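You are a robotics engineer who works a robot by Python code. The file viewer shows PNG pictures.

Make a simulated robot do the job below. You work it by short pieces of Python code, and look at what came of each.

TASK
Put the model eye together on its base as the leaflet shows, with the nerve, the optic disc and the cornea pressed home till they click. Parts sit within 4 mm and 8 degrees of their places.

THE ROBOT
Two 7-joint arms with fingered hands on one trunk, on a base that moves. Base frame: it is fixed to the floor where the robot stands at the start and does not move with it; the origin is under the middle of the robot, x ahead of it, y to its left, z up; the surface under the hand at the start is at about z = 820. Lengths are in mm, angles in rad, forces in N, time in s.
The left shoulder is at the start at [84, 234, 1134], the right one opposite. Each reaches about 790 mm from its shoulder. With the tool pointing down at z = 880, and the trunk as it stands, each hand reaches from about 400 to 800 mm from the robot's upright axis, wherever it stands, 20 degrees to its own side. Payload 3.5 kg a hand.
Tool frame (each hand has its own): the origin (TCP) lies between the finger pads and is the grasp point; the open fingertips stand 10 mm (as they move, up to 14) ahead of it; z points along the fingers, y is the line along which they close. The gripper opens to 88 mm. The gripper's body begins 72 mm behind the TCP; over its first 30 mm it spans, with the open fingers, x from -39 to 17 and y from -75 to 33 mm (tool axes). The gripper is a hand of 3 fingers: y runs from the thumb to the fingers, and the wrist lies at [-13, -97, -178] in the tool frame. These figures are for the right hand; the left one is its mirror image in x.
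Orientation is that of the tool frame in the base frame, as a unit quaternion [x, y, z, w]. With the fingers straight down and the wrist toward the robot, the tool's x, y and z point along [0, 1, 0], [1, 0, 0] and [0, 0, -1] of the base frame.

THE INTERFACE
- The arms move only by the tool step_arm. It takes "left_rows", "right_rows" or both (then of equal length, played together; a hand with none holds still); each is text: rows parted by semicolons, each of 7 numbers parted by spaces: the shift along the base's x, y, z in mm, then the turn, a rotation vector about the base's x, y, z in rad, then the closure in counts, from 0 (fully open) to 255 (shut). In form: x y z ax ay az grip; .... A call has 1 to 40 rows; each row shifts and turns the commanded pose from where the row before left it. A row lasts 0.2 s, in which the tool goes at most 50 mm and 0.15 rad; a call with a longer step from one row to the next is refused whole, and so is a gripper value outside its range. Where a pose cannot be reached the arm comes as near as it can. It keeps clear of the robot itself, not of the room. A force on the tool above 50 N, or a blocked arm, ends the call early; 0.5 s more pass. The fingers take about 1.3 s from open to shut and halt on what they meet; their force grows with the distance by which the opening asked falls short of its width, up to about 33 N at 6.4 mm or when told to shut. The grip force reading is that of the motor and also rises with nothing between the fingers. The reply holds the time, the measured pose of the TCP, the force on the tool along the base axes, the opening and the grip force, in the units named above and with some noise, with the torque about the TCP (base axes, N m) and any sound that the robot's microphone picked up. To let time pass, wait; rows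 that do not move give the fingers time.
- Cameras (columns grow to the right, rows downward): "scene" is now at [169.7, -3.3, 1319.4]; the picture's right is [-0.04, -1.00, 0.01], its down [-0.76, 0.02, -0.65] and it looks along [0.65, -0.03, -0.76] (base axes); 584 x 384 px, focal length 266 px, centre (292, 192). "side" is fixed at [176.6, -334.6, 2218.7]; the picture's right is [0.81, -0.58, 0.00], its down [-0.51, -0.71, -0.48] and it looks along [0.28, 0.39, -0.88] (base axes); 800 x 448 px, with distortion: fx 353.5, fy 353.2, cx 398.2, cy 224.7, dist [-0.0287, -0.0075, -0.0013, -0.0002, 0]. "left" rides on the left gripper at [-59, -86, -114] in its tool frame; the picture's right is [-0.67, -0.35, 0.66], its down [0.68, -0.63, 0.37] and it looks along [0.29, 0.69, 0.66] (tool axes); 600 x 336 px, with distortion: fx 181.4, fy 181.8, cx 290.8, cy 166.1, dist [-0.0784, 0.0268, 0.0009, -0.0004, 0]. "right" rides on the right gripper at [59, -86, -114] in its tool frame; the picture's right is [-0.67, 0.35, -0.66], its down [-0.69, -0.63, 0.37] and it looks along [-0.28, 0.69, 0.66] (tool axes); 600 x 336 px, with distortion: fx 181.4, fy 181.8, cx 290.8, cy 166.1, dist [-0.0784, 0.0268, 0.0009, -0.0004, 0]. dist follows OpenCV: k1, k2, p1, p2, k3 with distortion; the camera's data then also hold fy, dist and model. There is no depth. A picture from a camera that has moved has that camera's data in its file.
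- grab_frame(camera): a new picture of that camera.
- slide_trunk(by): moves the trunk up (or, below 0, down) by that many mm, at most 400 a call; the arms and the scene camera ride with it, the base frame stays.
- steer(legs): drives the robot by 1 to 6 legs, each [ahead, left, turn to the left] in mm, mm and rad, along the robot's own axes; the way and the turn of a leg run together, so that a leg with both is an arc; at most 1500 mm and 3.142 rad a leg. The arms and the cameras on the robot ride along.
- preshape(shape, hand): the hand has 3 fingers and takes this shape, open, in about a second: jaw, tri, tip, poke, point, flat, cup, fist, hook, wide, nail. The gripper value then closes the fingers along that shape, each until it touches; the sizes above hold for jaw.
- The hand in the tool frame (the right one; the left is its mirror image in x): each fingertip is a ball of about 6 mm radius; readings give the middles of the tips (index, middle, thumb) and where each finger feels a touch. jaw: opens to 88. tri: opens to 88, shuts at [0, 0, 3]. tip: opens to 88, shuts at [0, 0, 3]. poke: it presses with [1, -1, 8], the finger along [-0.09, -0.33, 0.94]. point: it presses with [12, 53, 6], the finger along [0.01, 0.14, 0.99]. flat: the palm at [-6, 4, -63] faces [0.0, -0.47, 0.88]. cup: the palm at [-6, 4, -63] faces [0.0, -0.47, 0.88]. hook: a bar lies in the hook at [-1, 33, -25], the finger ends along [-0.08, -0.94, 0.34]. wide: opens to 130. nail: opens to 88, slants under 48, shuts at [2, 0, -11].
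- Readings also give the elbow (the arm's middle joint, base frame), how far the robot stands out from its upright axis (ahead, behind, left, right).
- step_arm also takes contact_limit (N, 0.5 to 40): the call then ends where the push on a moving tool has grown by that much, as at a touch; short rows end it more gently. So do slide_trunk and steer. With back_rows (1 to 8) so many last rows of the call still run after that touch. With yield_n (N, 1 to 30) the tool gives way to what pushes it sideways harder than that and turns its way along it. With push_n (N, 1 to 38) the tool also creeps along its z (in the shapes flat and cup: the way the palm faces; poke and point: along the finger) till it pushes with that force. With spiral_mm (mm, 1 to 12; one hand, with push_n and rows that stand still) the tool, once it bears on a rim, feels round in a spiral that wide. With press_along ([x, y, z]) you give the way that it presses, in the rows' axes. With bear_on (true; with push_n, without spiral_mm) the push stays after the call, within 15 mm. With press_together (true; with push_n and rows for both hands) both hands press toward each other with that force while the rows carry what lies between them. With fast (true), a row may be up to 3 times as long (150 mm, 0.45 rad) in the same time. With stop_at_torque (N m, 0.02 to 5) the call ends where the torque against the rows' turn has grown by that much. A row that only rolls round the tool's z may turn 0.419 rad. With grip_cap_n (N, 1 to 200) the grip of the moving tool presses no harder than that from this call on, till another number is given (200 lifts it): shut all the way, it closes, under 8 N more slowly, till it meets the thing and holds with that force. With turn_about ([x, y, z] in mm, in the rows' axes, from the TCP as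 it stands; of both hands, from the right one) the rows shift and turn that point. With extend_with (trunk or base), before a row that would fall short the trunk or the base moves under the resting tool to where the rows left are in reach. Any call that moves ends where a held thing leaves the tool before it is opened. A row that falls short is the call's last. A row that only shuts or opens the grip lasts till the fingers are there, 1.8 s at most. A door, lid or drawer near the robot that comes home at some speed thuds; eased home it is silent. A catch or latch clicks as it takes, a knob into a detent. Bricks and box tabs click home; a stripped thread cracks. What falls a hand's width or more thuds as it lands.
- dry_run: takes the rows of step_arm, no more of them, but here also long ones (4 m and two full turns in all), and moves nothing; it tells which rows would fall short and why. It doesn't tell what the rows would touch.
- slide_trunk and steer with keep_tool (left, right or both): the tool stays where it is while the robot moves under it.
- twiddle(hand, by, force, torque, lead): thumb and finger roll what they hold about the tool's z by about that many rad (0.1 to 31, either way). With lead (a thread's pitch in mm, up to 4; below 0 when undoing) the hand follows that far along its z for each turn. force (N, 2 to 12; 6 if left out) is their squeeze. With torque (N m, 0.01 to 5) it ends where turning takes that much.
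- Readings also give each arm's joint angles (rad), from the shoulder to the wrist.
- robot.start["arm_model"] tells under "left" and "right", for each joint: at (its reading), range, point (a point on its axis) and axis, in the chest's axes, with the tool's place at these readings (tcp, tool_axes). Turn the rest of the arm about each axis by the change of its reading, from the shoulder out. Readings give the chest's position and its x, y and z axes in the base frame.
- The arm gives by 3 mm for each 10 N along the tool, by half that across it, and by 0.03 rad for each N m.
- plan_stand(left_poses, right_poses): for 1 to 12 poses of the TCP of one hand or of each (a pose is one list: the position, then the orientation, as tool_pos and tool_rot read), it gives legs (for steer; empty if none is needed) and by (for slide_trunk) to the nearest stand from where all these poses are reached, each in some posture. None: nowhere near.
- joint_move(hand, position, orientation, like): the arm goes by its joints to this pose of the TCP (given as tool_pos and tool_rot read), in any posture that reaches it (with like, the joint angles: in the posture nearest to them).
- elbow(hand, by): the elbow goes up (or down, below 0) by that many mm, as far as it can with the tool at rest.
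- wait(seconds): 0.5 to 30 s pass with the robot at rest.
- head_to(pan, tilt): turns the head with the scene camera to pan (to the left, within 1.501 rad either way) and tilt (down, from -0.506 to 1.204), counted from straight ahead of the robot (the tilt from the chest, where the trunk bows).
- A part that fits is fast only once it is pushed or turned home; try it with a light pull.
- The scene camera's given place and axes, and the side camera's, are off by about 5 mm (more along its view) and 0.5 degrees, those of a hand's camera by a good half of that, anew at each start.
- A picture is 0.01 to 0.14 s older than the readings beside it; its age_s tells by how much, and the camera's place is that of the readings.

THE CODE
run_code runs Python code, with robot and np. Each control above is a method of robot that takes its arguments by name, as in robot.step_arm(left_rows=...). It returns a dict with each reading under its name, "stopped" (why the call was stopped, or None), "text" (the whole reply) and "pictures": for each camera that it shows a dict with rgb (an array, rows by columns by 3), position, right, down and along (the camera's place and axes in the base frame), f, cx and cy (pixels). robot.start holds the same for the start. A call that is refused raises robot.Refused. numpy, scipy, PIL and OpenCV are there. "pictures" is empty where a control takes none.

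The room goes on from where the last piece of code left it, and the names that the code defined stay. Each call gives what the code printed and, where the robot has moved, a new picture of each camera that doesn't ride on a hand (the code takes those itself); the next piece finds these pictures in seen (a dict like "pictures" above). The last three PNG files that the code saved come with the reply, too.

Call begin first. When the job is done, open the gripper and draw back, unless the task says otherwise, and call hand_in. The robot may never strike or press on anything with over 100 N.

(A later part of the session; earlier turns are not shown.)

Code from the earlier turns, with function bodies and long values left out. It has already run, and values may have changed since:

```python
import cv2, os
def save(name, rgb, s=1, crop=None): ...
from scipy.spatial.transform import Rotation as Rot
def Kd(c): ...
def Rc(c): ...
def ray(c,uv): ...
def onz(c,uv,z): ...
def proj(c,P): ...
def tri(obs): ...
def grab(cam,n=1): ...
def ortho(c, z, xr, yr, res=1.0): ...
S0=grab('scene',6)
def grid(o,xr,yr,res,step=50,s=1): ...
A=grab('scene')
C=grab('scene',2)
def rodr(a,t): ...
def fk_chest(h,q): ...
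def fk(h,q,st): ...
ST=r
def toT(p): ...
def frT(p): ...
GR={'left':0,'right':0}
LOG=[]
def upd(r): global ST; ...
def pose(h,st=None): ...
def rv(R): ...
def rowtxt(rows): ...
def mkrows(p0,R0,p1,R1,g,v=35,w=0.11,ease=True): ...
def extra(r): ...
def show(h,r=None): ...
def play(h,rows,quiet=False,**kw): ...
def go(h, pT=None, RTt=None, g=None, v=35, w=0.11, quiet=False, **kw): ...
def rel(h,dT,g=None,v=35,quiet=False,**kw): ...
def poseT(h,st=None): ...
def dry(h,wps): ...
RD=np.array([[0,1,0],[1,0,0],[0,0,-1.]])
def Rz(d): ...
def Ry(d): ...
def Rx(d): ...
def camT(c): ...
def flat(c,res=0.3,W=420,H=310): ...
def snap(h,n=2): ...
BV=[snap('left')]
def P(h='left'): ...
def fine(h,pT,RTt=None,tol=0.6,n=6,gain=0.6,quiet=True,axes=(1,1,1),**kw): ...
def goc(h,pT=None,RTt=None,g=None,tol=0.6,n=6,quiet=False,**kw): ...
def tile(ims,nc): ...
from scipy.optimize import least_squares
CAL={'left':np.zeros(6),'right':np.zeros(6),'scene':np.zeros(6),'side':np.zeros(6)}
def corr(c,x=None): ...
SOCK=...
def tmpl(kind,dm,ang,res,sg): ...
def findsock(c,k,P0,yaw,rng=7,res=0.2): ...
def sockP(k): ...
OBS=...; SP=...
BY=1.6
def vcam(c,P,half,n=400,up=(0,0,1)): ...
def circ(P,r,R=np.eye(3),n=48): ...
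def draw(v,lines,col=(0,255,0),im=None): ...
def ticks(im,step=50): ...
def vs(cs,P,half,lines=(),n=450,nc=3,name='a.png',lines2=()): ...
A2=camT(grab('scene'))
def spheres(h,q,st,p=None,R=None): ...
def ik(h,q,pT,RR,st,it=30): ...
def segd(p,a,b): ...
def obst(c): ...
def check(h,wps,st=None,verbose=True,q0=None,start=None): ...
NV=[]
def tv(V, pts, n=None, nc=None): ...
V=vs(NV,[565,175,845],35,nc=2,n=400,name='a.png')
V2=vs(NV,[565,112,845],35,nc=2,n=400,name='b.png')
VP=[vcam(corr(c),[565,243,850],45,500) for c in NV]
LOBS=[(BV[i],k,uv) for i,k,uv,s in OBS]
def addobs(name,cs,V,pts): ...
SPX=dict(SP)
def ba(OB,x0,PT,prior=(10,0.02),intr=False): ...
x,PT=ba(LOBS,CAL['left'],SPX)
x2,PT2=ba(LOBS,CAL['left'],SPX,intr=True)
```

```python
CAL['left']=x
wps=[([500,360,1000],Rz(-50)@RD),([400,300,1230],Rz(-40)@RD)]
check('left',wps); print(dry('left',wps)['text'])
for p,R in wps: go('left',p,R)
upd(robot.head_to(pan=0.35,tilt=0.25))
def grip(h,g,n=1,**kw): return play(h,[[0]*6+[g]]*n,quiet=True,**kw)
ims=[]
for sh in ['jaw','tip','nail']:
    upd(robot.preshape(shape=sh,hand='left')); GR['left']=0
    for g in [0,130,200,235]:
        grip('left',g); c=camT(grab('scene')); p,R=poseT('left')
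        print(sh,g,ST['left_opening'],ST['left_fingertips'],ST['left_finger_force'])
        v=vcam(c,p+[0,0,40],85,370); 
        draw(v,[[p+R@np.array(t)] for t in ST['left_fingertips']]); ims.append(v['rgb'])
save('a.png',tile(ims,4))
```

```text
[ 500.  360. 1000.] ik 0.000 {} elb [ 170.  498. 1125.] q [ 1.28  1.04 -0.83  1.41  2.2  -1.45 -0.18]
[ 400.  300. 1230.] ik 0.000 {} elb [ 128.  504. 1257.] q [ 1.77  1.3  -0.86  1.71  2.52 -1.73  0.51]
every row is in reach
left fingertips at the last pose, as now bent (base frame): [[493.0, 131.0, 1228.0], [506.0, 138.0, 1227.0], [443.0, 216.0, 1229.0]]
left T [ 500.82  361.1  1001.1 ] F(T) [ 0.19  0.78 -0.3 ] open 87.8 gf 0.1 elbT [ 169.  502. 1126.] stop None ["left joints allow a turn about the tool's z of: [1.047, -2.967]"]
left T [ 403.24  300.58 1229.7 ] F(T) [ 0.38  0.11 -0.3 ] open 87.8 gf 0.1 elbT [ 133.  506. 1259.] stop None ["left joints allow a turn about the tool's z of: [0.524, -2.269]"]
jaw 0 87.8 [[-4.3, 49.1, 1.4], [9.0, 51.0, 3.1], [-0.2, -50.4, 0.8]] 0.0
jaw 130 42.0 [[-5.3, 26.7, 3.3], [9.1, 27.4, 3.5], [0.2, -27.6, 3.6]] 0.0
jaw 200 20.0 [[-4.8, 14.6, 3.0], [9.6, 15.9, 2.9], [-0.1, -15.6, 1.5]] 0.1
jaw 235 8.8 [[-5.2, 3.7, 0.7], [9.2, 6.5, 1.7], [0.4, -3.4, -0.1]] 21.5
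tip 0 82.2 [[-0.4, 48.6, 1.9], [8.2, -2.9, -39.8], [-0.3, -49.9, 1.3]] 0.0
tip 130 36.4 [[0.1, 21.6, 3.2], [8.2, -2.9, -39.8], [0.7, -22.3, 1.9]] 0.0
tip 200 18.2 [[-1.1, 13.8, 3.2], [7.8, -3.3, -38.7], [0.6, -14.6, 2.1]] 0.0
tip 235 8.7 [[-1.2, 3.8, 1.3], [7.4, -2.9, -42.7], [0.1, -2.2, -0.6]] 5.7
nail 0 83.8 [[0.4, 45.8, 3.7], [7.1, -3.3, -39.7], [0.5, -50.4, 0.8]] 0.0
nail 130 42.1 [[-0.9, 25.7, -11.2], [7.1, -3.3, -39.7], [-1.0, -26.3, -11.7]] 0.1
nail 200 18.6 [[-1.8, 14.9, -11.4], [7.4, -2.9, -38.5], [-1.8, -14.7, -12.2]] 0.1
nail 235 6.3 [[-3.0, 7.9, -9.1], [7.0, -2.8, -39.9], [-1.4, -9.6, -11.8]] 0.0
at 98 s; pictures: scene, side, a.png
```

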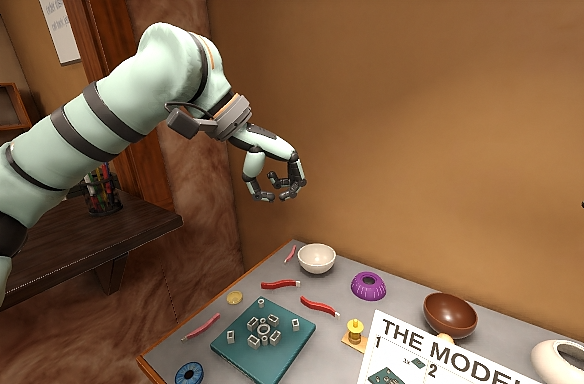

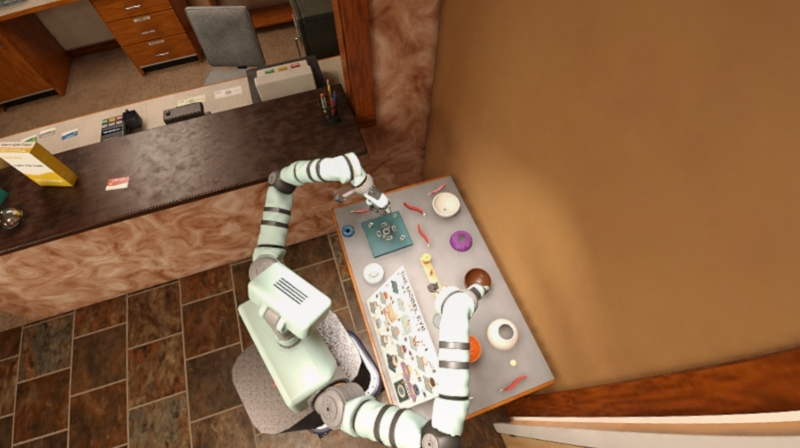

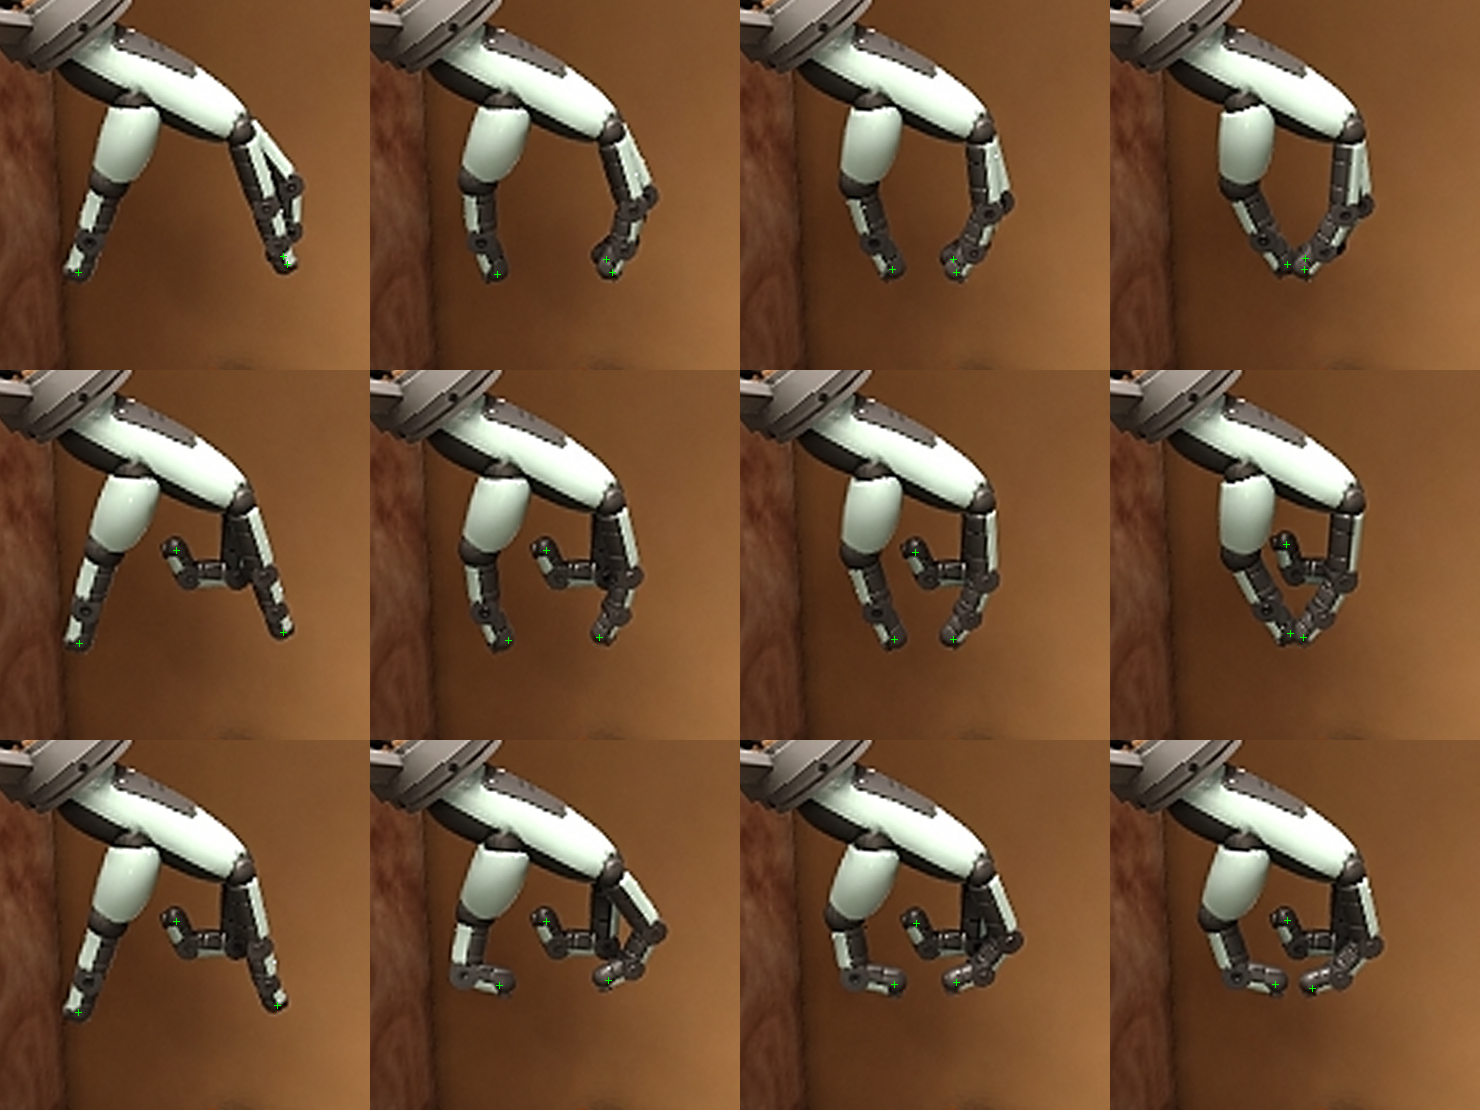

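```python
upd(robot.preshape(shape='jaw',hand='left')); GR['left']=0
RG=Rz(-30)@RD
wps=[([450,370,1000],RG),([510,295,900],RG),([510,295,830],RG)]
check('left',wps)
go('left',*wps[0],g=190); go('left',*wps[1]); goc('left',[510,295,845],RG)
upd(robot.head_to(pan=0.55,tilt=0.7))
def touch(h,d,lim=2.5,step=2.0,**kw):
    d=np.array(d,float); n=int(np.ceil(np.linalg.norm(d)/step))
    r=play(h,[list(frT(d/n))+[0,0,0,GR[h]]]*n,quiet=True,contact_limit=lim,**kw); 
    if not r['stopped']: show(h)
    return r
r=touch('left',[0,0,-22]); print(r['text'])
```

```text
[ 450.  370. 1000.] ik 0.000 {} elb [ 106.  532. 1149.] q [ 1.21  1.31 -0.88  1.79  1.96 -1.21  0.27]
[510. 295. 900.] ik 0.000 {} elb [ 178.  487. 1084.] q [ 1.19  0.96 -1.01  1.62  1.61 -1.08  0.36]
[510. 295. 830.] ik 0.000 {'table': (55, 'knuckle')} elb [ 175.  476. 1046.] q [ 1.08  0.88 -1.04  1.53  1.49 -0.96  0.27]
left T [449.21 367.17 998.2 ] F(T) [-0.09 -0.76  0.  ] open 21.5 gf 0.0 elbT [ 103.  535. 1152.] stop None ["left joints allow a turn about the tool's z of: [1.222, -1.92]"]
left T [507.33 296.5  899.6 ] F(T) [ 0.24  0.59 -0.8 ] open 21.6 gf 0.1 elbT [ 175.  489. 1092.] stop None ["left joints allow a turn about the tool's z of: [1.745, -2.443]"]
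left T [508.93 294.58 845.2 ] F(T) [0.07 0.12 0.4 ] open 21.6 gf 0.0 elbT [ 177.  480. 1059.] stop None ["left joints allow a turn about the tool's z of: [1.396, -1.92]"]
left T [510.63 295.18 830.3 ] F(T) [ 0.58 -0.56 -0.1 ] open 22.0 gf 0.1 elbT [ 175.  479. 1049.] stop stopped in row 10 (left hand): the force on the tool changed by as much as was asked; the commanded pose now lies on the row's line, as far along as the tool got ["left joints allow a turn about the tool's z of: [1.396, -1.92]", "stopped in row 10 (left hand): the force on the tool changed by as much as was asked; the commanded pose now lies on the row's line, as far along as the tool got"]
time: 109.9
left_tool_pos: [573.2, 139.0, 830.3]
left_tool_rot: [0.928, 0.373, 0.0, -0.001]
left_contact_force: [0.4, -0.7, -0.1]
left_torque: [-0.01, 0.01, 0.0]
left_opening: 22.0
left_finger_force: 0.1
left_shape: jaw
left_fingertips: [[-4.6, 17.5, 3.3], [9.3, 17.4, 3.1], [0.6, -17.8, 1.8]]
left_joint angles: [1.091, 0.887, -1.049, 1.546, 1.482, -0.958, 0.297]
left_elbow: [303.6, 410.4, 1049.3]
right_tool_pos: [516.0, -213.9, 1230.4]
right_tool_rot: [0.707, 0.707, -0.001, -0.001]
right_contact_force: [-0.3, -0.5, -0.7]
right_torque: [0.0, 0.01, 0.0]
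right_opening: 87.8
right_finger_force: 0.0
right_shape: jaw
right_fingertips: [[4.6, 48.6, 1.6], [-8.4, 49.5, 3.0], [-0.1, -50.6, 0.6]]
right_joint angles: [2.388, 1.346, -1.676, 1.758, -1.899, 1.592, -2.712]
right_elbow: [217.9, -426.8, 1341.7]
left joints allow a turn about the tool's z of: [1.396, -1.92]
trunk travel left (down, up): [-221.0, 234.0]
robot x, y, heading: [1.7, 0.6, -0.001]
stands out: [620.0, 230.0, 479.0, 502.0]
chest position: [18.7, -1.1, 1142.6]
chest axes: [[0.9889, 0.0, -0.1485], [0.0, 1.0, 0.0], [0.1485, 0.0, 0.9889]]
head pan, tilt: [0.55, 0.702]
stopped in row 10 (left hand): the force on the tool changed by as much as was asked; the commanded pose now lies on the row's line, as far along as the tool got
at 110 s; pictures: scene, side
```

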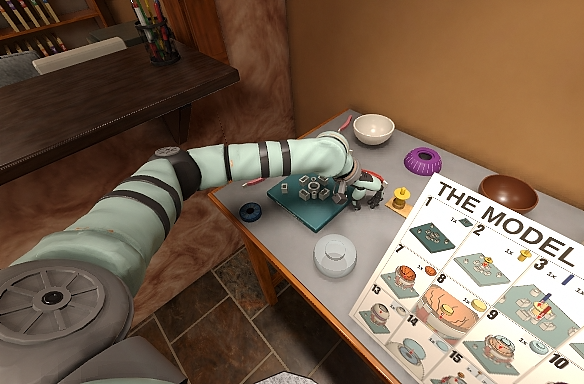

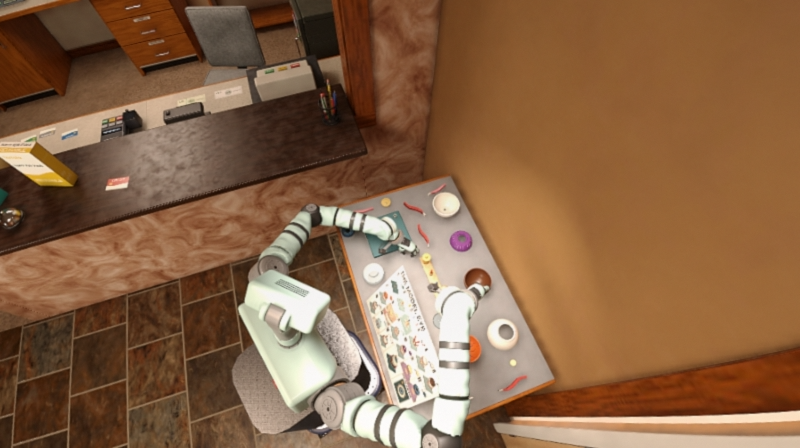

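```python
def extra(r):
    known=set(robot.start.keys())
    return [l for l in r['text'].split('\n') if l.split(':')[0] not in known and 'joints allow' not in l and not l.startswith('stopped in row')]
def show(h,r=None):
    r=r or ST; p,R=pose(h,r)
    print(h,'T',toT(p),'F',toT(r[h+'_contact_force']),'open',r[h+'_opening'],'gf',r[h+'_finger_force'],'elb',toT(r[h+'_elbow']).round(),('STOP '+r['stopped'][:150]) if r['stopped'] else '',extra(r) or '')
for i in range(2):
    rel('left',[0,0,-1],quiet=True); upd(robot.wait(seconds=0.5)); show('left')
rel('left',[0,0,15],quiet=True); upd(robot.wait(seconds=0.5))
LOWV=[snap('left')]
rel('left',[0,0,50],quiet=True)
go('left',[395,365,890],RG,quiet=True); goc('left',[395,365,862],RG)
touch('left',[0,0,-22]); print(ST['left_fingertips'])
rel('left',[0,0,15],quiet=True); upd(robot.wait(seconds=0.5)); LOWV.append(snap('left'))
rel('left',[0,0,60],quiet=True)
save('l.png',tile([c['rgb'] for c in LOWV],1),2)
```

```text
left T [510.61 294.55 830.  ] F [ 0.51 -0.68  3.5 ] open 21.9 gf 0.0 elb [ 174.  479. 1049.]  ['left_mean force: [0.77, -0.34, 3.1]', 'left_touch: [[-8.0, 18.3, 9.6], [5.2, 16.4, 9.9], [-3.3, -20.9, 9.9]]', 'right_mean force: [0.4, 0.0, 0.04]']
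left T [510.77 294.7  830.  ] F [0.76 0.95 5.7 ] open 22.3 gf 0.0 elb [ 174.  479. 1049.]  ['left_mean force: [0.99, -0.41, 5.23]', 'left_touch: [[-9.4, 17.7, 9.7], -, [-2.3, -21.5, 10.8]]', 'right_mean force: [0.09, 0.25, 0.23]']
left T [394.4  365.32 862.7 ] F [-0.1  -0.03  0.7 ] open 22.1 gf 0.0 elb [  61.  542. 1100.]  
left T [396.25 365.76 850.2 ] F [-0.16  0.89  0.8 ] open 22.1 gf 0.0 elb [  59.  542. 1095.] STOP stopped in row 8 (left hand): the force on the tool changed by as much as was asked; the commanded pose now lies on the row's line, as far along as th 
[[-4.9, 17.0, 2.7], [9.7, 16.8, 3.1], [-0.1, -17.2, 2.4]]
at 123 s; pictures: scene, side, l.png
```

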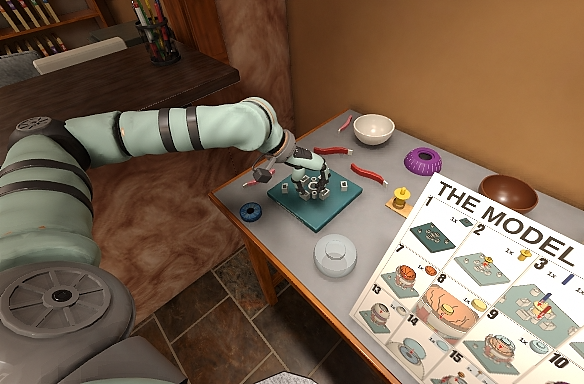

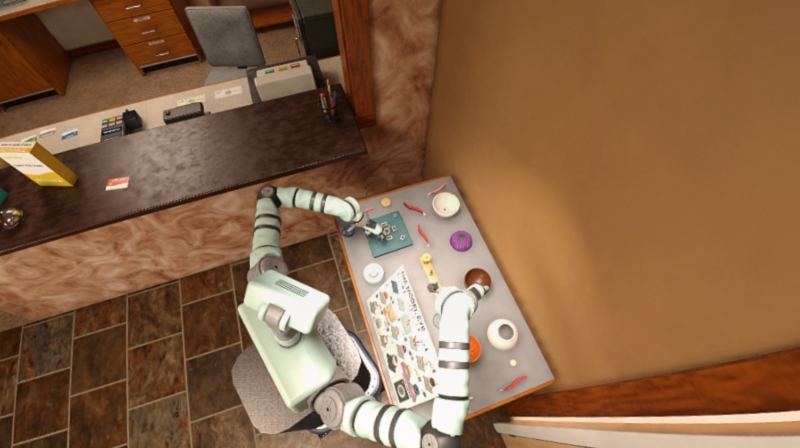

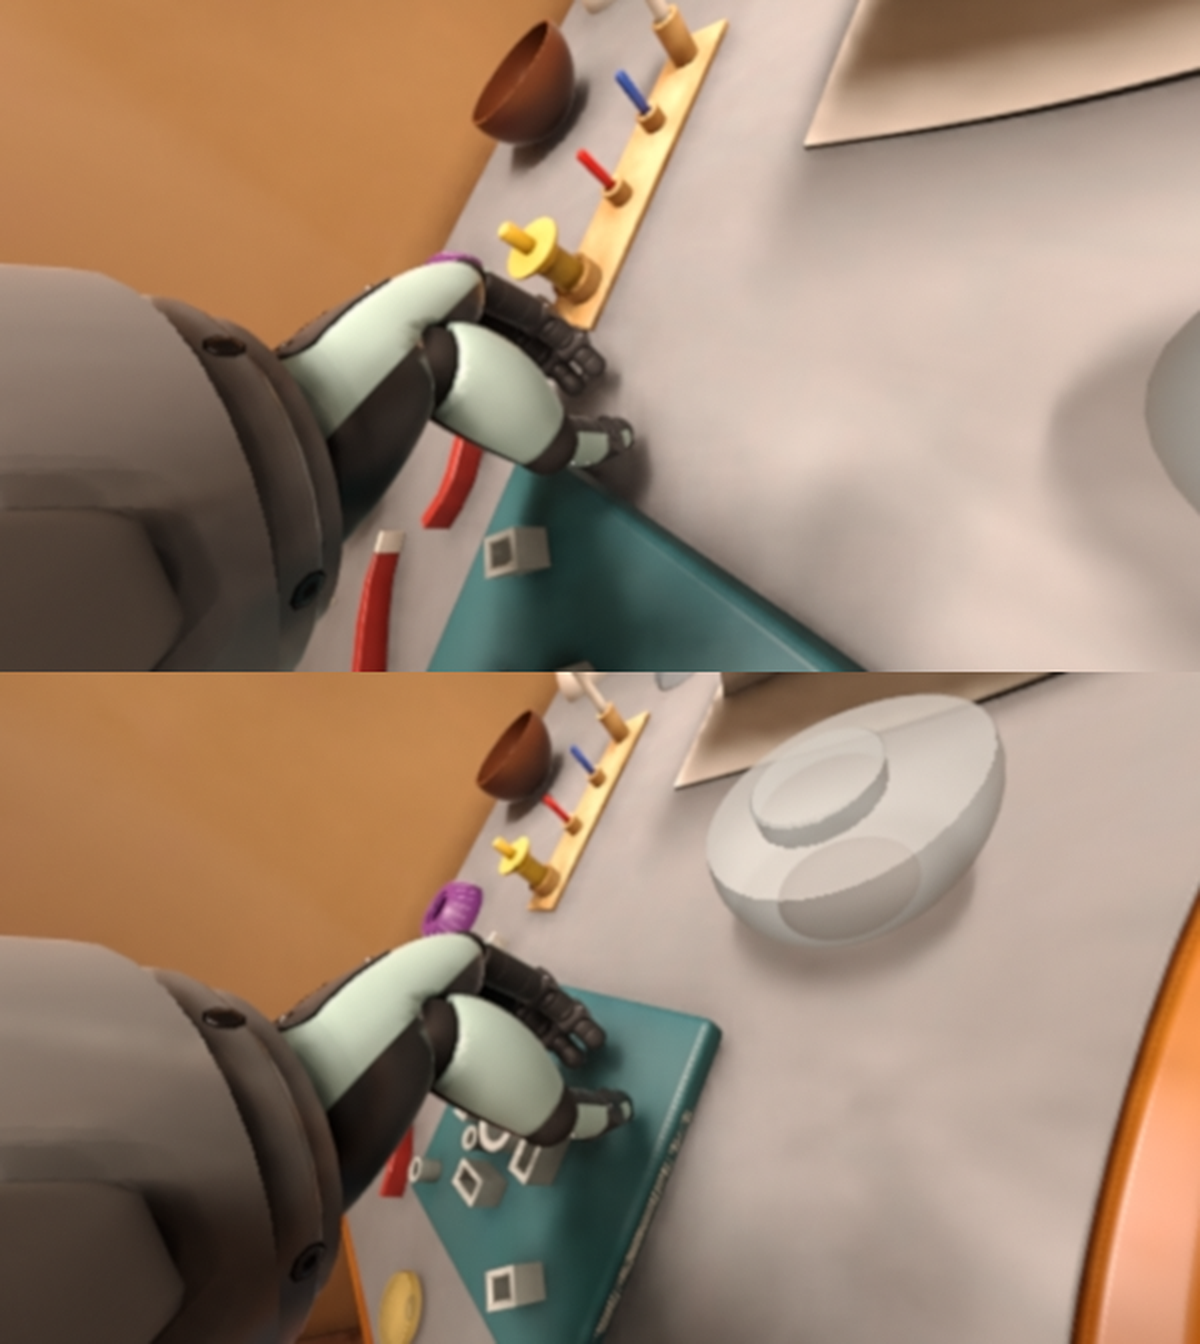

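```python
TZ=820
def nerve_lines(top,R=np.eye(3)):
    top=np.array(top,float); a=R[:,2]
    return [circ(top,5,R),circ(top-18.5*a,19,R),circ(top-61.5*a,10,R),circ(top-40*a,10,R)]
NT=np.array([572.8,239.4,885.7])
go('left',[520,310,930],RG,quiet=True,g=170)
goc('left',np.r_[NT[:2],915]-RG@[1.5,0,0],RG)
c=snap('left')
V=vs([NV[0],NV[1],NV[2],LOWV[0],LOWV[1],c],[572,240,860],45,nerve_lines(NT))
```

```text
left T [571.98 237.98 916.2 ] F [ 0.07 -0.6   0.1 ] open 28.0 gf 0.1 elb [ 237.  429. 1089.]
at 129 s; pictures: scene, side, a.png
```

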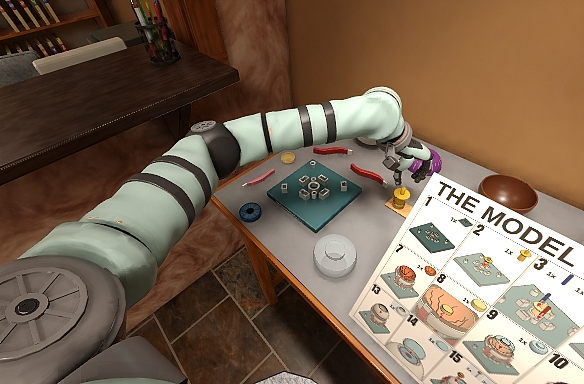

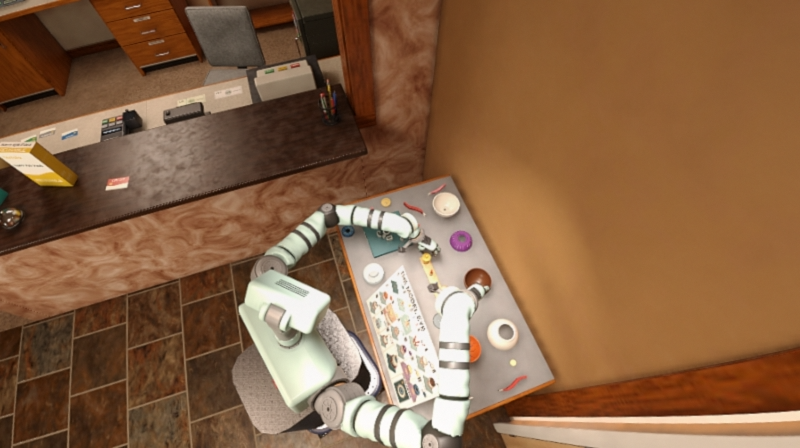

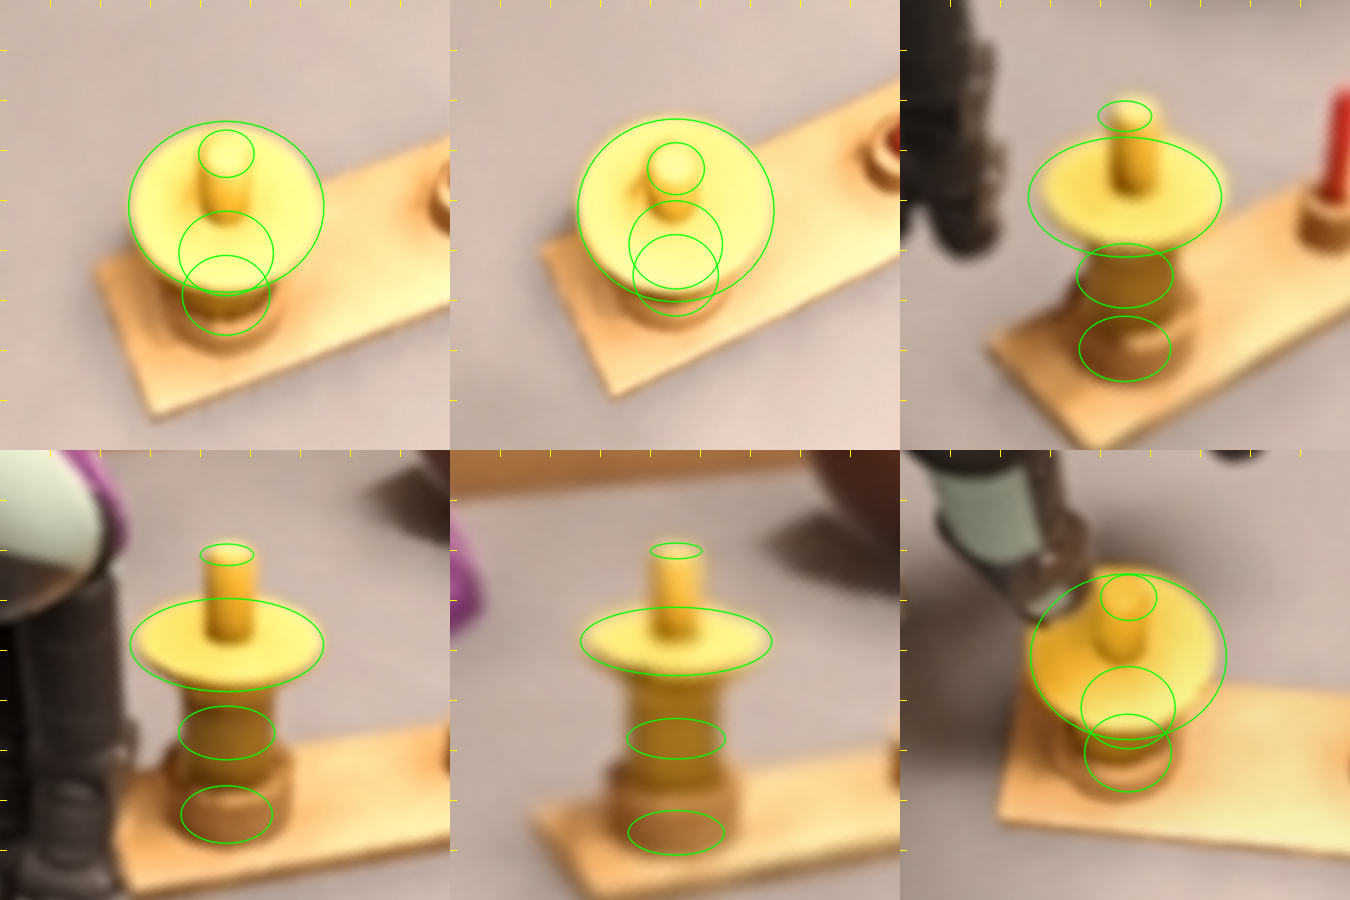

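```python
NT=np.array([573.2,240.2,886])
tg=np.r_[NT[:2],895]-RG@[1.5,0,0]
grip('left',190)
goc('left',tg,RG)
touch('left',[0,0,-14.5],step=3)
c1=snap('left')
r=grip('left',255,grip_cap_n=14); show('left'); print(ST['left_fingertips'])
c2=snap('left')
V=vs([c1,c2],[572,240,870],45,nerve_lines(NT),n=600)
```

```text
left T [572.17 238.76 895.2 ] F [ 0.05 -0.51 -0.2 ] open 22.4 gf 0.1 elb [ 238.  428. 1079.]  
left T [572.29 236.92 881.4 ] F [0.17 0.47 0.1 ] open 22.4 gf 0.0 elb [ 237.  424. 1073.]  
left T [572.39 236.95 881.6 ] F [ 0.06 -0.92  1.1 ] open 3.3 gf 12.1 elb [ 233.  426. 1069.]  ['left_mean force: [-0.03, -0.08, -0.03]', 'left_touch: [[-2.0, 1.7, 3.0], [7.8, 3.2, 2.2], [1.7, -5.0, 2.1]]', 'right_mean force: [0.07, -0.11, -0.33]']
[[-5.0, 2.8, 3.3], [9.7, 6.9, 3.0], [0.5, -9.2, 2.1]]
at 134 s; pictures: scene, side, a.png
```

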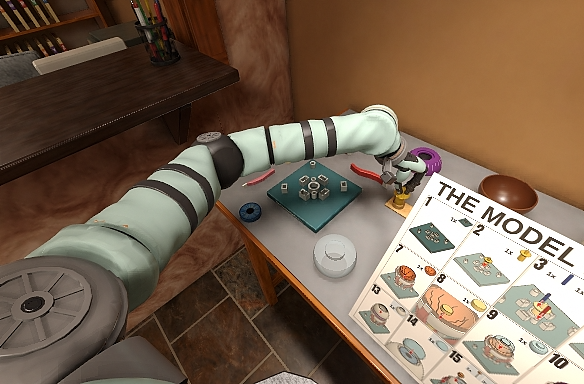

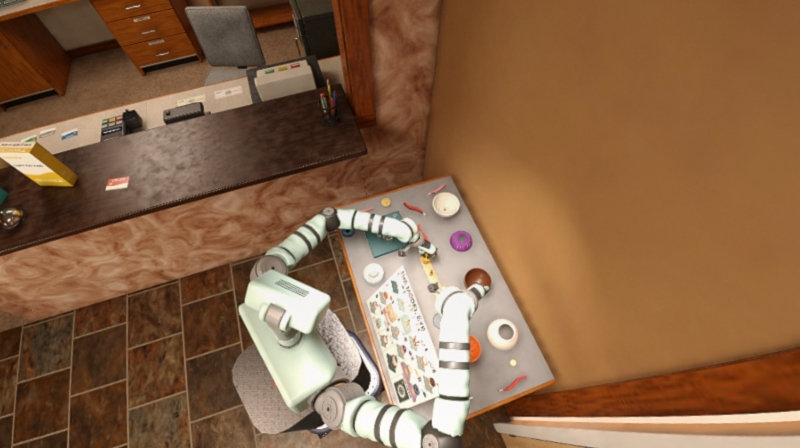

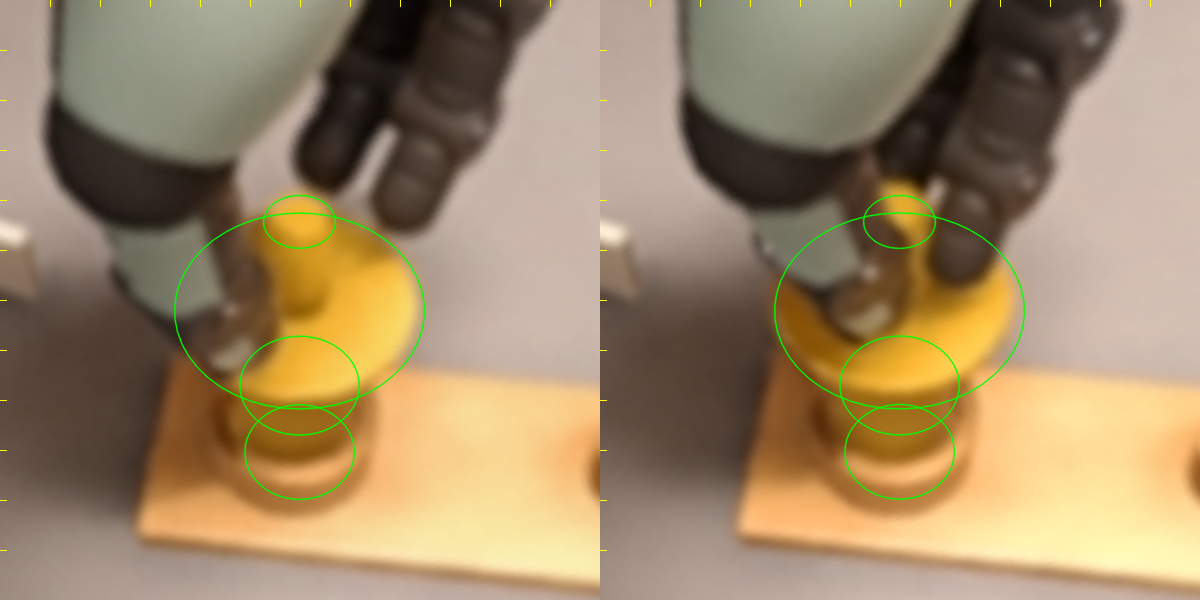

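```python
rel('left',[0,0,20],v=5); rel('left',[0,0,25],v=10)
go('left',[500,340,935],RG,v=20)
upd(robot.wait(seconds=0.5))
c=snap('left'); s=camT(grab('scene',3)); s['hand']='scene'
p,R=poseT('left'); top=p+R@[3.3,0.5,-4.5]
print(ST['left_fingertips'])
V=vs([c,s],top-[0,0,25],50,nerve_lines(top),n=600)
```

```text
left T [572.5  238.34 901.5 ] F [-0.5  -0.77  0.4 ] open 2.0 gf 9.6 elb [ 236.  431. 1083.]  ['left_touch: [[-1.9, 0.7, 1.9], [8.4, 6.3, 2.8], [1.0, -2.4, 1.8]]']
left T [571.37 236.86 926.6 ] F [-0.4  0.3 -1. ] open 1.1 gf 10.3 elb [ 239.  433. 1097.]  ['left_touch: [[-0.8, 0.1, 2.1], [8.1, 4.9, 2.7], [0.5, -3.1, 2.3]]']
left T [501.48 341.17 933.5 ] F [-0.63  0.02 -0.7 ] open 1.6 gf 9.6 elb [ 154.  506. 1102.]  ['left_touch: [[-1.6, -0.7, 1.5], [7.6, 5.0, 2.6], [0.2, -2.9, 2.1]]']
[[-4.4, -0.3, 2.5], [9.2, 7.4, 2.8], [0.2, -7.0, 2.2]]
at 140 s; pictures: scene, side, a.png
```

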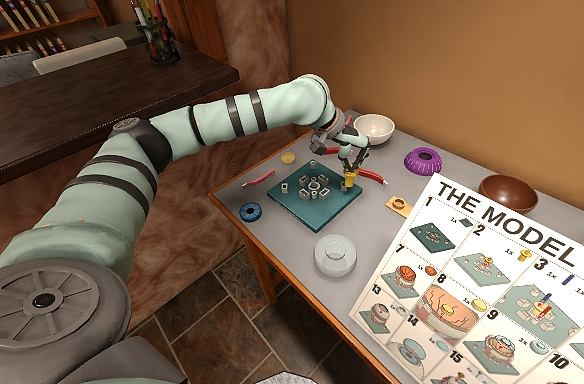

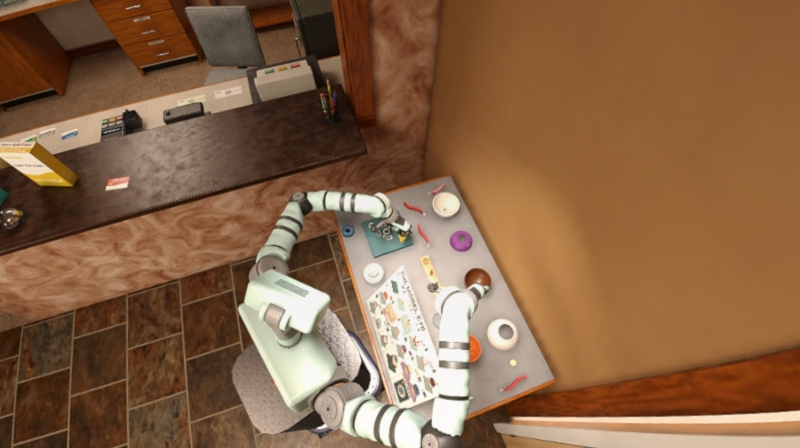

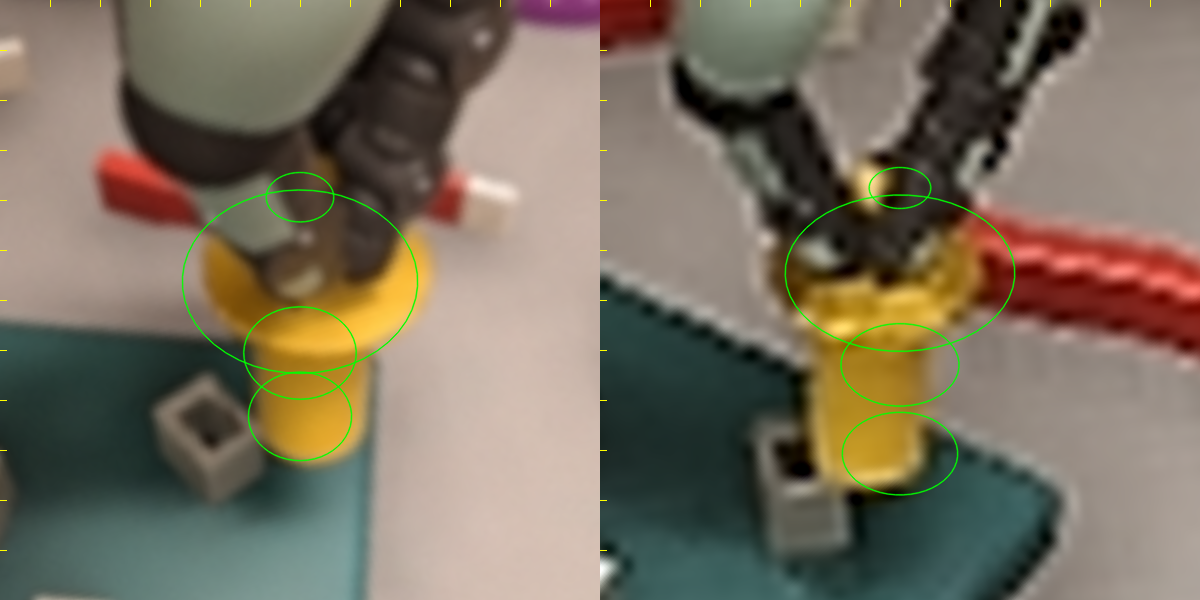

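```python
SP={k:PT[k].copy() for k in SOCK}
for k in SP: SP[k][2]=858 if SOCK[k][2]=='o' else 860
SP['gl'][2]=859
def sc(c): c=dict(c); c['hand']='scene'; return c
SVs=[sc(camT(S0)),sc(camT(A)),sc(camT(C)),sc(A2),s]
def basetm(res=0.5,sg=1.3,skip=()):
    n=int(70/res); a,b=np.meshgrid(-np.arange(-n,n+1)*res,-np.arange(-n,n+1)*res,indexing='ij'); M=np.zeros(a.shape,bool)
    for k,(du,dv,kind,dm,ang) in SOCK.items():
        if k in skip: continue
        o=SP[k]-SP['C']; t=np.radians(ang+BY); x=(a-o[0])*np.cos(t)+(b-o[1])*np.sin(t); y=-(a-o[0])*np.sin(t)+(b-o[1])*np.cos(t)
        if kind=='o': r=np.hypot(x,y); M|=(r<dm[0]/2)&(r>dm[1]/2)
        else: M|=(abs(x)<dm[0]/2)&(abs(y)<dm[1]/2)&~((abs(x)<dm[2]/2)&(abs(y)<dm[3]/2))
    return cv2.GaussianBlur(M.astype(np.float32),(0,0),sg/res)
def findbase(cc,rng=20,res=0.4,sg=1.2):
    T=basetm(res,sg); n=T.shape[0]//2; m=n+int(rng/res); P0=SP['C']+[0,0,1.5]
    o=ortho(cc,P0[2],(P0[0]-m*res-res/2,P0[0]+m*res),(P0[1]-m*res-res/2,P0[1]+m*res),res)[...,0]
    o=o-cv2.GaussianBlur(o,(0,0),4/res); T=T-cv2.GaussianBlur(T,(0,0),4/res)
    M=cv2.matchTemplate(o.astype(np.float32),T,cv2.TM_CCOEFF_NORMED); i,j=np.unravel_index(M.argmax(),M.shape)
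    return np.array([P0[0]+m*res-(i+n)*res,P0[1]+m*res-(j+n)*res,P0[2]]),M.max()
SOB=[]
for c_ in SVs:
    Pk,q=findbase(corr(c_)); print(Pk-SP['C'],q); SOB.append((c_,SP['C']+[0,0,1.5],proj(corr(c_),Pk)))
def rs(x): return np.r_[np.concatenate([proj(corr(c_,x),P_)-uv for c_,P_,uv in SOB])/0.3,x[:3]/5,x[3:]/0.009]
sol=least_squares(rs,np.zeros(6),x_scale=[1,1,1,.01,.01,.01]); CAL['scene']=sol.x; print(sol.x[:3],np.degrees(sol.x[3:]),rs(sol.x)[:-6]*0.3)
V=vs([c,s],top-[0,0,25],50,nerve_lines(top),n=600,lines2=[[p+R@np.array(t)] for t in ST['left_fingertips']])
```

```text
[ 2.  -1.2  1.5] 0.70972705
[-5.6  5.2  1.5] 0.7655904
[ 3.6 -3.2  1.5] 0.7045884
[-4.4  3.2  1.5] 0.7662555
[-3.6  2.   1.5] 0.63042384
[ 3.69  1.01 -9.93] [ 0.12 -0.07 -0.24] [-0.05  0.05 -0.08  0.   -0.08  0.02  0.12 -0.07  0.16  0.  ]
at 140 s; pictures: a.png
```

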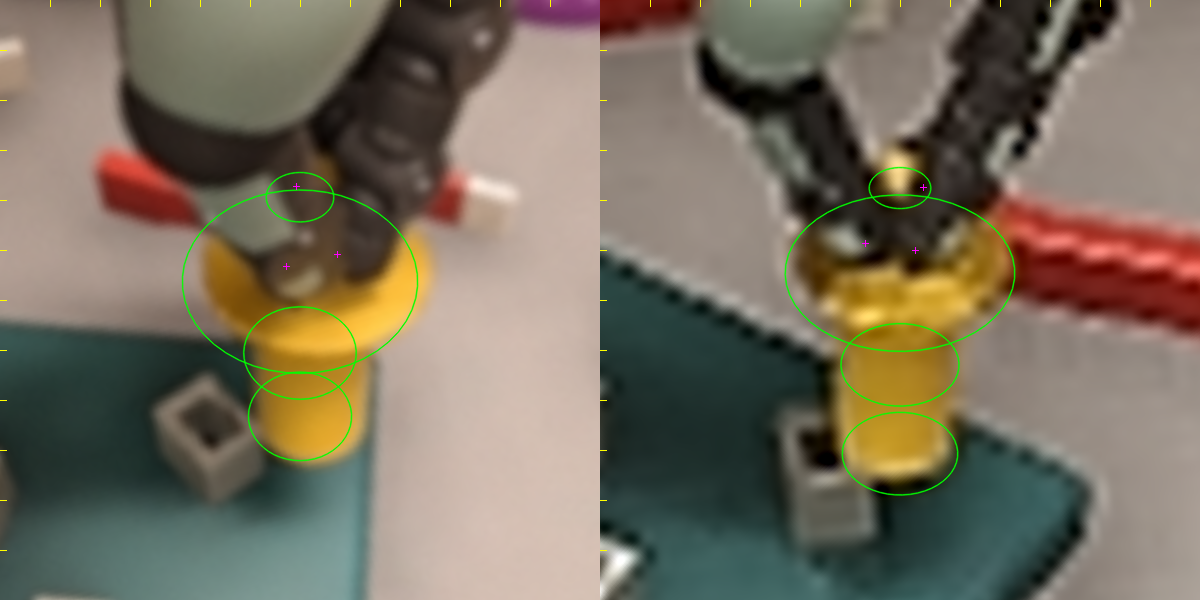

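```python
def rev(prof,n=24):
    # profile [(r,z),...] -> convex pieces
    t=np.linspace(0,2*np.pi,n,endpoint=False); ring=lambda r,z: np.c_[r*np.cos(t),r*np.sin(t),np.full(n,z)]
    return [np.vstack([ring(*prof[i]),ring(*prof[i+1])]) for i in range(len(prof)-1)]
def sil(v,pieces,p,R,ss=2):
    n=v['rgb'].shape[0]; m=np.zeros((n*ss,n*ss),np.uint8)
    for Pc in pieces:
        uv=(proj(v,Pc@R.T+p)+0.5)*ss-0.5
        hull=cv2.convexHull(np.round(uv*16).astype(np.int32)); cv2.fillConvexPoly(m,hull,255,cv2.LINE_8,4)
    return cv2.resize(m,(n,n),interpolation=cv2.INTER_AREA).astype(np.float32)/255
def hsv(im):
    h=cv2.cvtColor(np.clip(im,0,255).astype(np.float32)/255,cv2.COLOR_RGB2HSV); return h[...,0],h[...,1],h[...,2]
def sg(x): return 1/(1+np.exp(-np.clip(x,-30,30)))
def hd(h,h0): return np.abs((h-h0+180)%360-180)
def m_yellow(im):
    h,s,v=hsv(im); return sg((s-0.5)/0.04)*sg((16-hd(h,44))/2)
def m_finger(im):
    h,s,v=hsv(im); return ((v<0.36)&(s<0.55)&(hd(h,20)<60))|((hd(h,80)<35)&(s<0.35))|(v<0.1)
def fitsil(cs,pieces,p,R,mf,half,center=None,dof=(1,1,1,1,1,0),occ=m_finger,n=160,prior=None,name='a.png',out=450,pivot=None,lines=None,ign=None):
    p=np.array(p,float); center=p if center is None else center
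    V=[vcam(corr(c),center,half,n) for c in cs]; M=[mf(v['rgb']) for v in V]
    W=[np.ones((n,n),np.float32) if occ is None else 1-cv2.dilate(occ(v['rgb']).astype(np.uint8),np.ones((5,5))).astype(np.float32) for v in V]
    if ign is not None:
        for v,w in zip(V,W): w*=1-sil(v,ign,np.zeros(3),np.eye(3))
    idx=np.nonzero(dof)[0]; sc_=np.array([1,1,1,.02,.02,.02])
    pv=np.zeros(3) if pivot is None else np.array(pivot,float)
    def un(x):
        y=np.zeros(6); y[idx]=x; y=y*sc_; R2=Rot.from_rotvec(y[3:]).as_matrix()@R; return p+y[:3]+(R-R2)@pv,R2
    x=np.zeros(len(idx))
    for sig in (4,1.5):
        Mb=[cv2.GaussianBlur(m*w,(0,0),sig) for m,w in zip(M,W)]
        band=[cv2.dilate((sil(v,pieces,*un(x))>0.5).astype(np.uint8),np.ones((int(sig*6)+5,)*2)) for v in V]
        def res(x):
            pp,RR=un(x)
            e=np.concatenate([((cv2.GaussianBlur(sil(v,pieces,pp,RR)*w,(0,0),sig)-m)*b)[::2,::2].ravel() for v,m,w,b in zip(V,Mb,W,band)])
            return e if prior is None else np.r_[e,x*np.array(prior)[idx]]
        def jac(x): return np.array([(res(x+d)-res(x-d))/0.8 for d in 0.4*np.eye(len(x))]).T
        sol=least_squares(res,x,jac,max_nfev=15,xtol=1e-3); x=sol.x
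    pp,RR=un(x); ims=[]
    for c,w in zip(cs,W):
        v=vcam(corr(c),center,half,out); m=(sil(v,pieces,pp,RR,1)>0.5).astype(np.uint8)
        cv2.drawContours(v['rgb'],cv2.findContours(m,cv2.RETR_LIST,cv2.CHAIN_APPROX_NONE)[0],-1,(0,255,0),1)
        if lines is not None: draw(v,lines,(255,0,255))
        ims.append(ticks(v['rgb']))
    if name: save(name,tile(ims,min(len(ims),3 if out>380 else 4)))
    return pp,RR
def tilt(R): return np.degrees([np.arcsin(R[0,2]),np.arcsin(R[1,2])])
NERVE=rev([(9,-62),(10,-61),(10,-21)])+rev([(17,-21),(18.5,-19),(18.5,-17.5)])+rev([(5,-17.5),(5,0)])
pp,RR=fitsil([c,s],NERVE,top,np.eye(3),m_yellow,45,center=top-[0,0,25],pivot=[0,0,-20],out=550)
print(pp-p,tilt(RR),'bottom',pp-62*RR[:,2]-p)
print((c['position']-p)@R,R.T@Rc(c))
```

```text
[3.58 0.07 9.3 ] [ 9.18 -0.52] bottom [ -6.31   0.63 -51.91]
[ -59.88  -86.21 -116.7 ] [[-0.67  0.69  0.28]
 [-0.35 -0.63  0.7 ]
 [ 0.65  0.37  0.66]]
at 140 s; pictures: a.png
```

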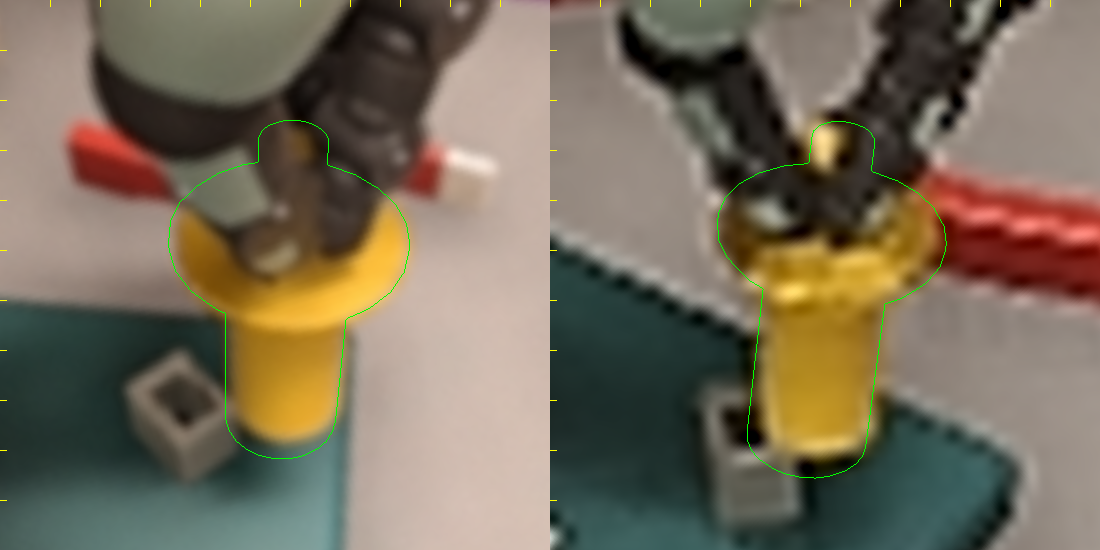

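```python
for c_ in BV+NV+LOWV+[c]:
    p_,R_=c_['tool']; print((c_['position']-p_)@R_, np.degrees(rv(R_.T@Rc(c_))))
for L in (55,58):
    NERVE=rev([(8.5,-L),(9.5,-L+1),(9.5,-21)])+rev([(14,-21),(18,-19),(18,-17)])+rev([(5,-17.5),(5,0)])
    pp,RR=fitsil([c,s],NERVE,top,np.eye(3),m_yellow,45,center=top-[0,0,25],pivot=[0,0,-20],out=450,name='n%d.png'%L)
    print(pp-p,tilt(RR),'bottom',pp-L*RR[:,2]-p)
```

```text
[ -60.37  -84.67 -114.39] [ -41.5   -46.88 -130.83]
[ -58.62  -85.29 -115.77] [ -41.44  -47.01 -130.84]
[ -58.1   -85.08 -116.21] [ -41.47  -46.71 -130.84]
[ -57.6   -86.1  -116.01] [ -41.47  -46.76 -130.67]
[ -56.78  -84.47 -114.44] [ -41.56  -46.81 -130.75]
[ -58.19  -85.06 -115.02] [ -41.59  -46.89 -130.8 ]
[ -59.07  -84.58 -115.26] [ -41.41  -46.83 -130.71]
[ -58.61  -84.86 -114.93] [ -41.59  -46.85 -130.91]
[ -59.44  -86.05 -112.97] [ -41.73  -47.1  -130.78]
[ -57.88  -82.67 -114.35] [ -41.66  -46.85 -130.8 ]
[ -60.69  -83.64 -115.61] [ -41.56  -46.87 -130.61]
[ -58.37  -85.26 -114.32] [ -41.52  -46.98 -130.83]
[ -58.21  -84.92 -114.79] [ -41.53  -46.69 -130.79]
[ -58.9   -86.2  -115.32] [ -41.77  -46.86 -130.75]
[ -59.88  -86.21 -116.7 ] [ -41.29  -47.02 -130.81]
[4.3  0.27 7.81] [11.18  0.51] bottom [ -6.37  -0.21 -46.14]
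[4.03 0.49 8.19] [11.79  1.49] bottom [ -7.82  -1.01 -48.56]
at 140 s; pictures: n55.png, n58.png
```

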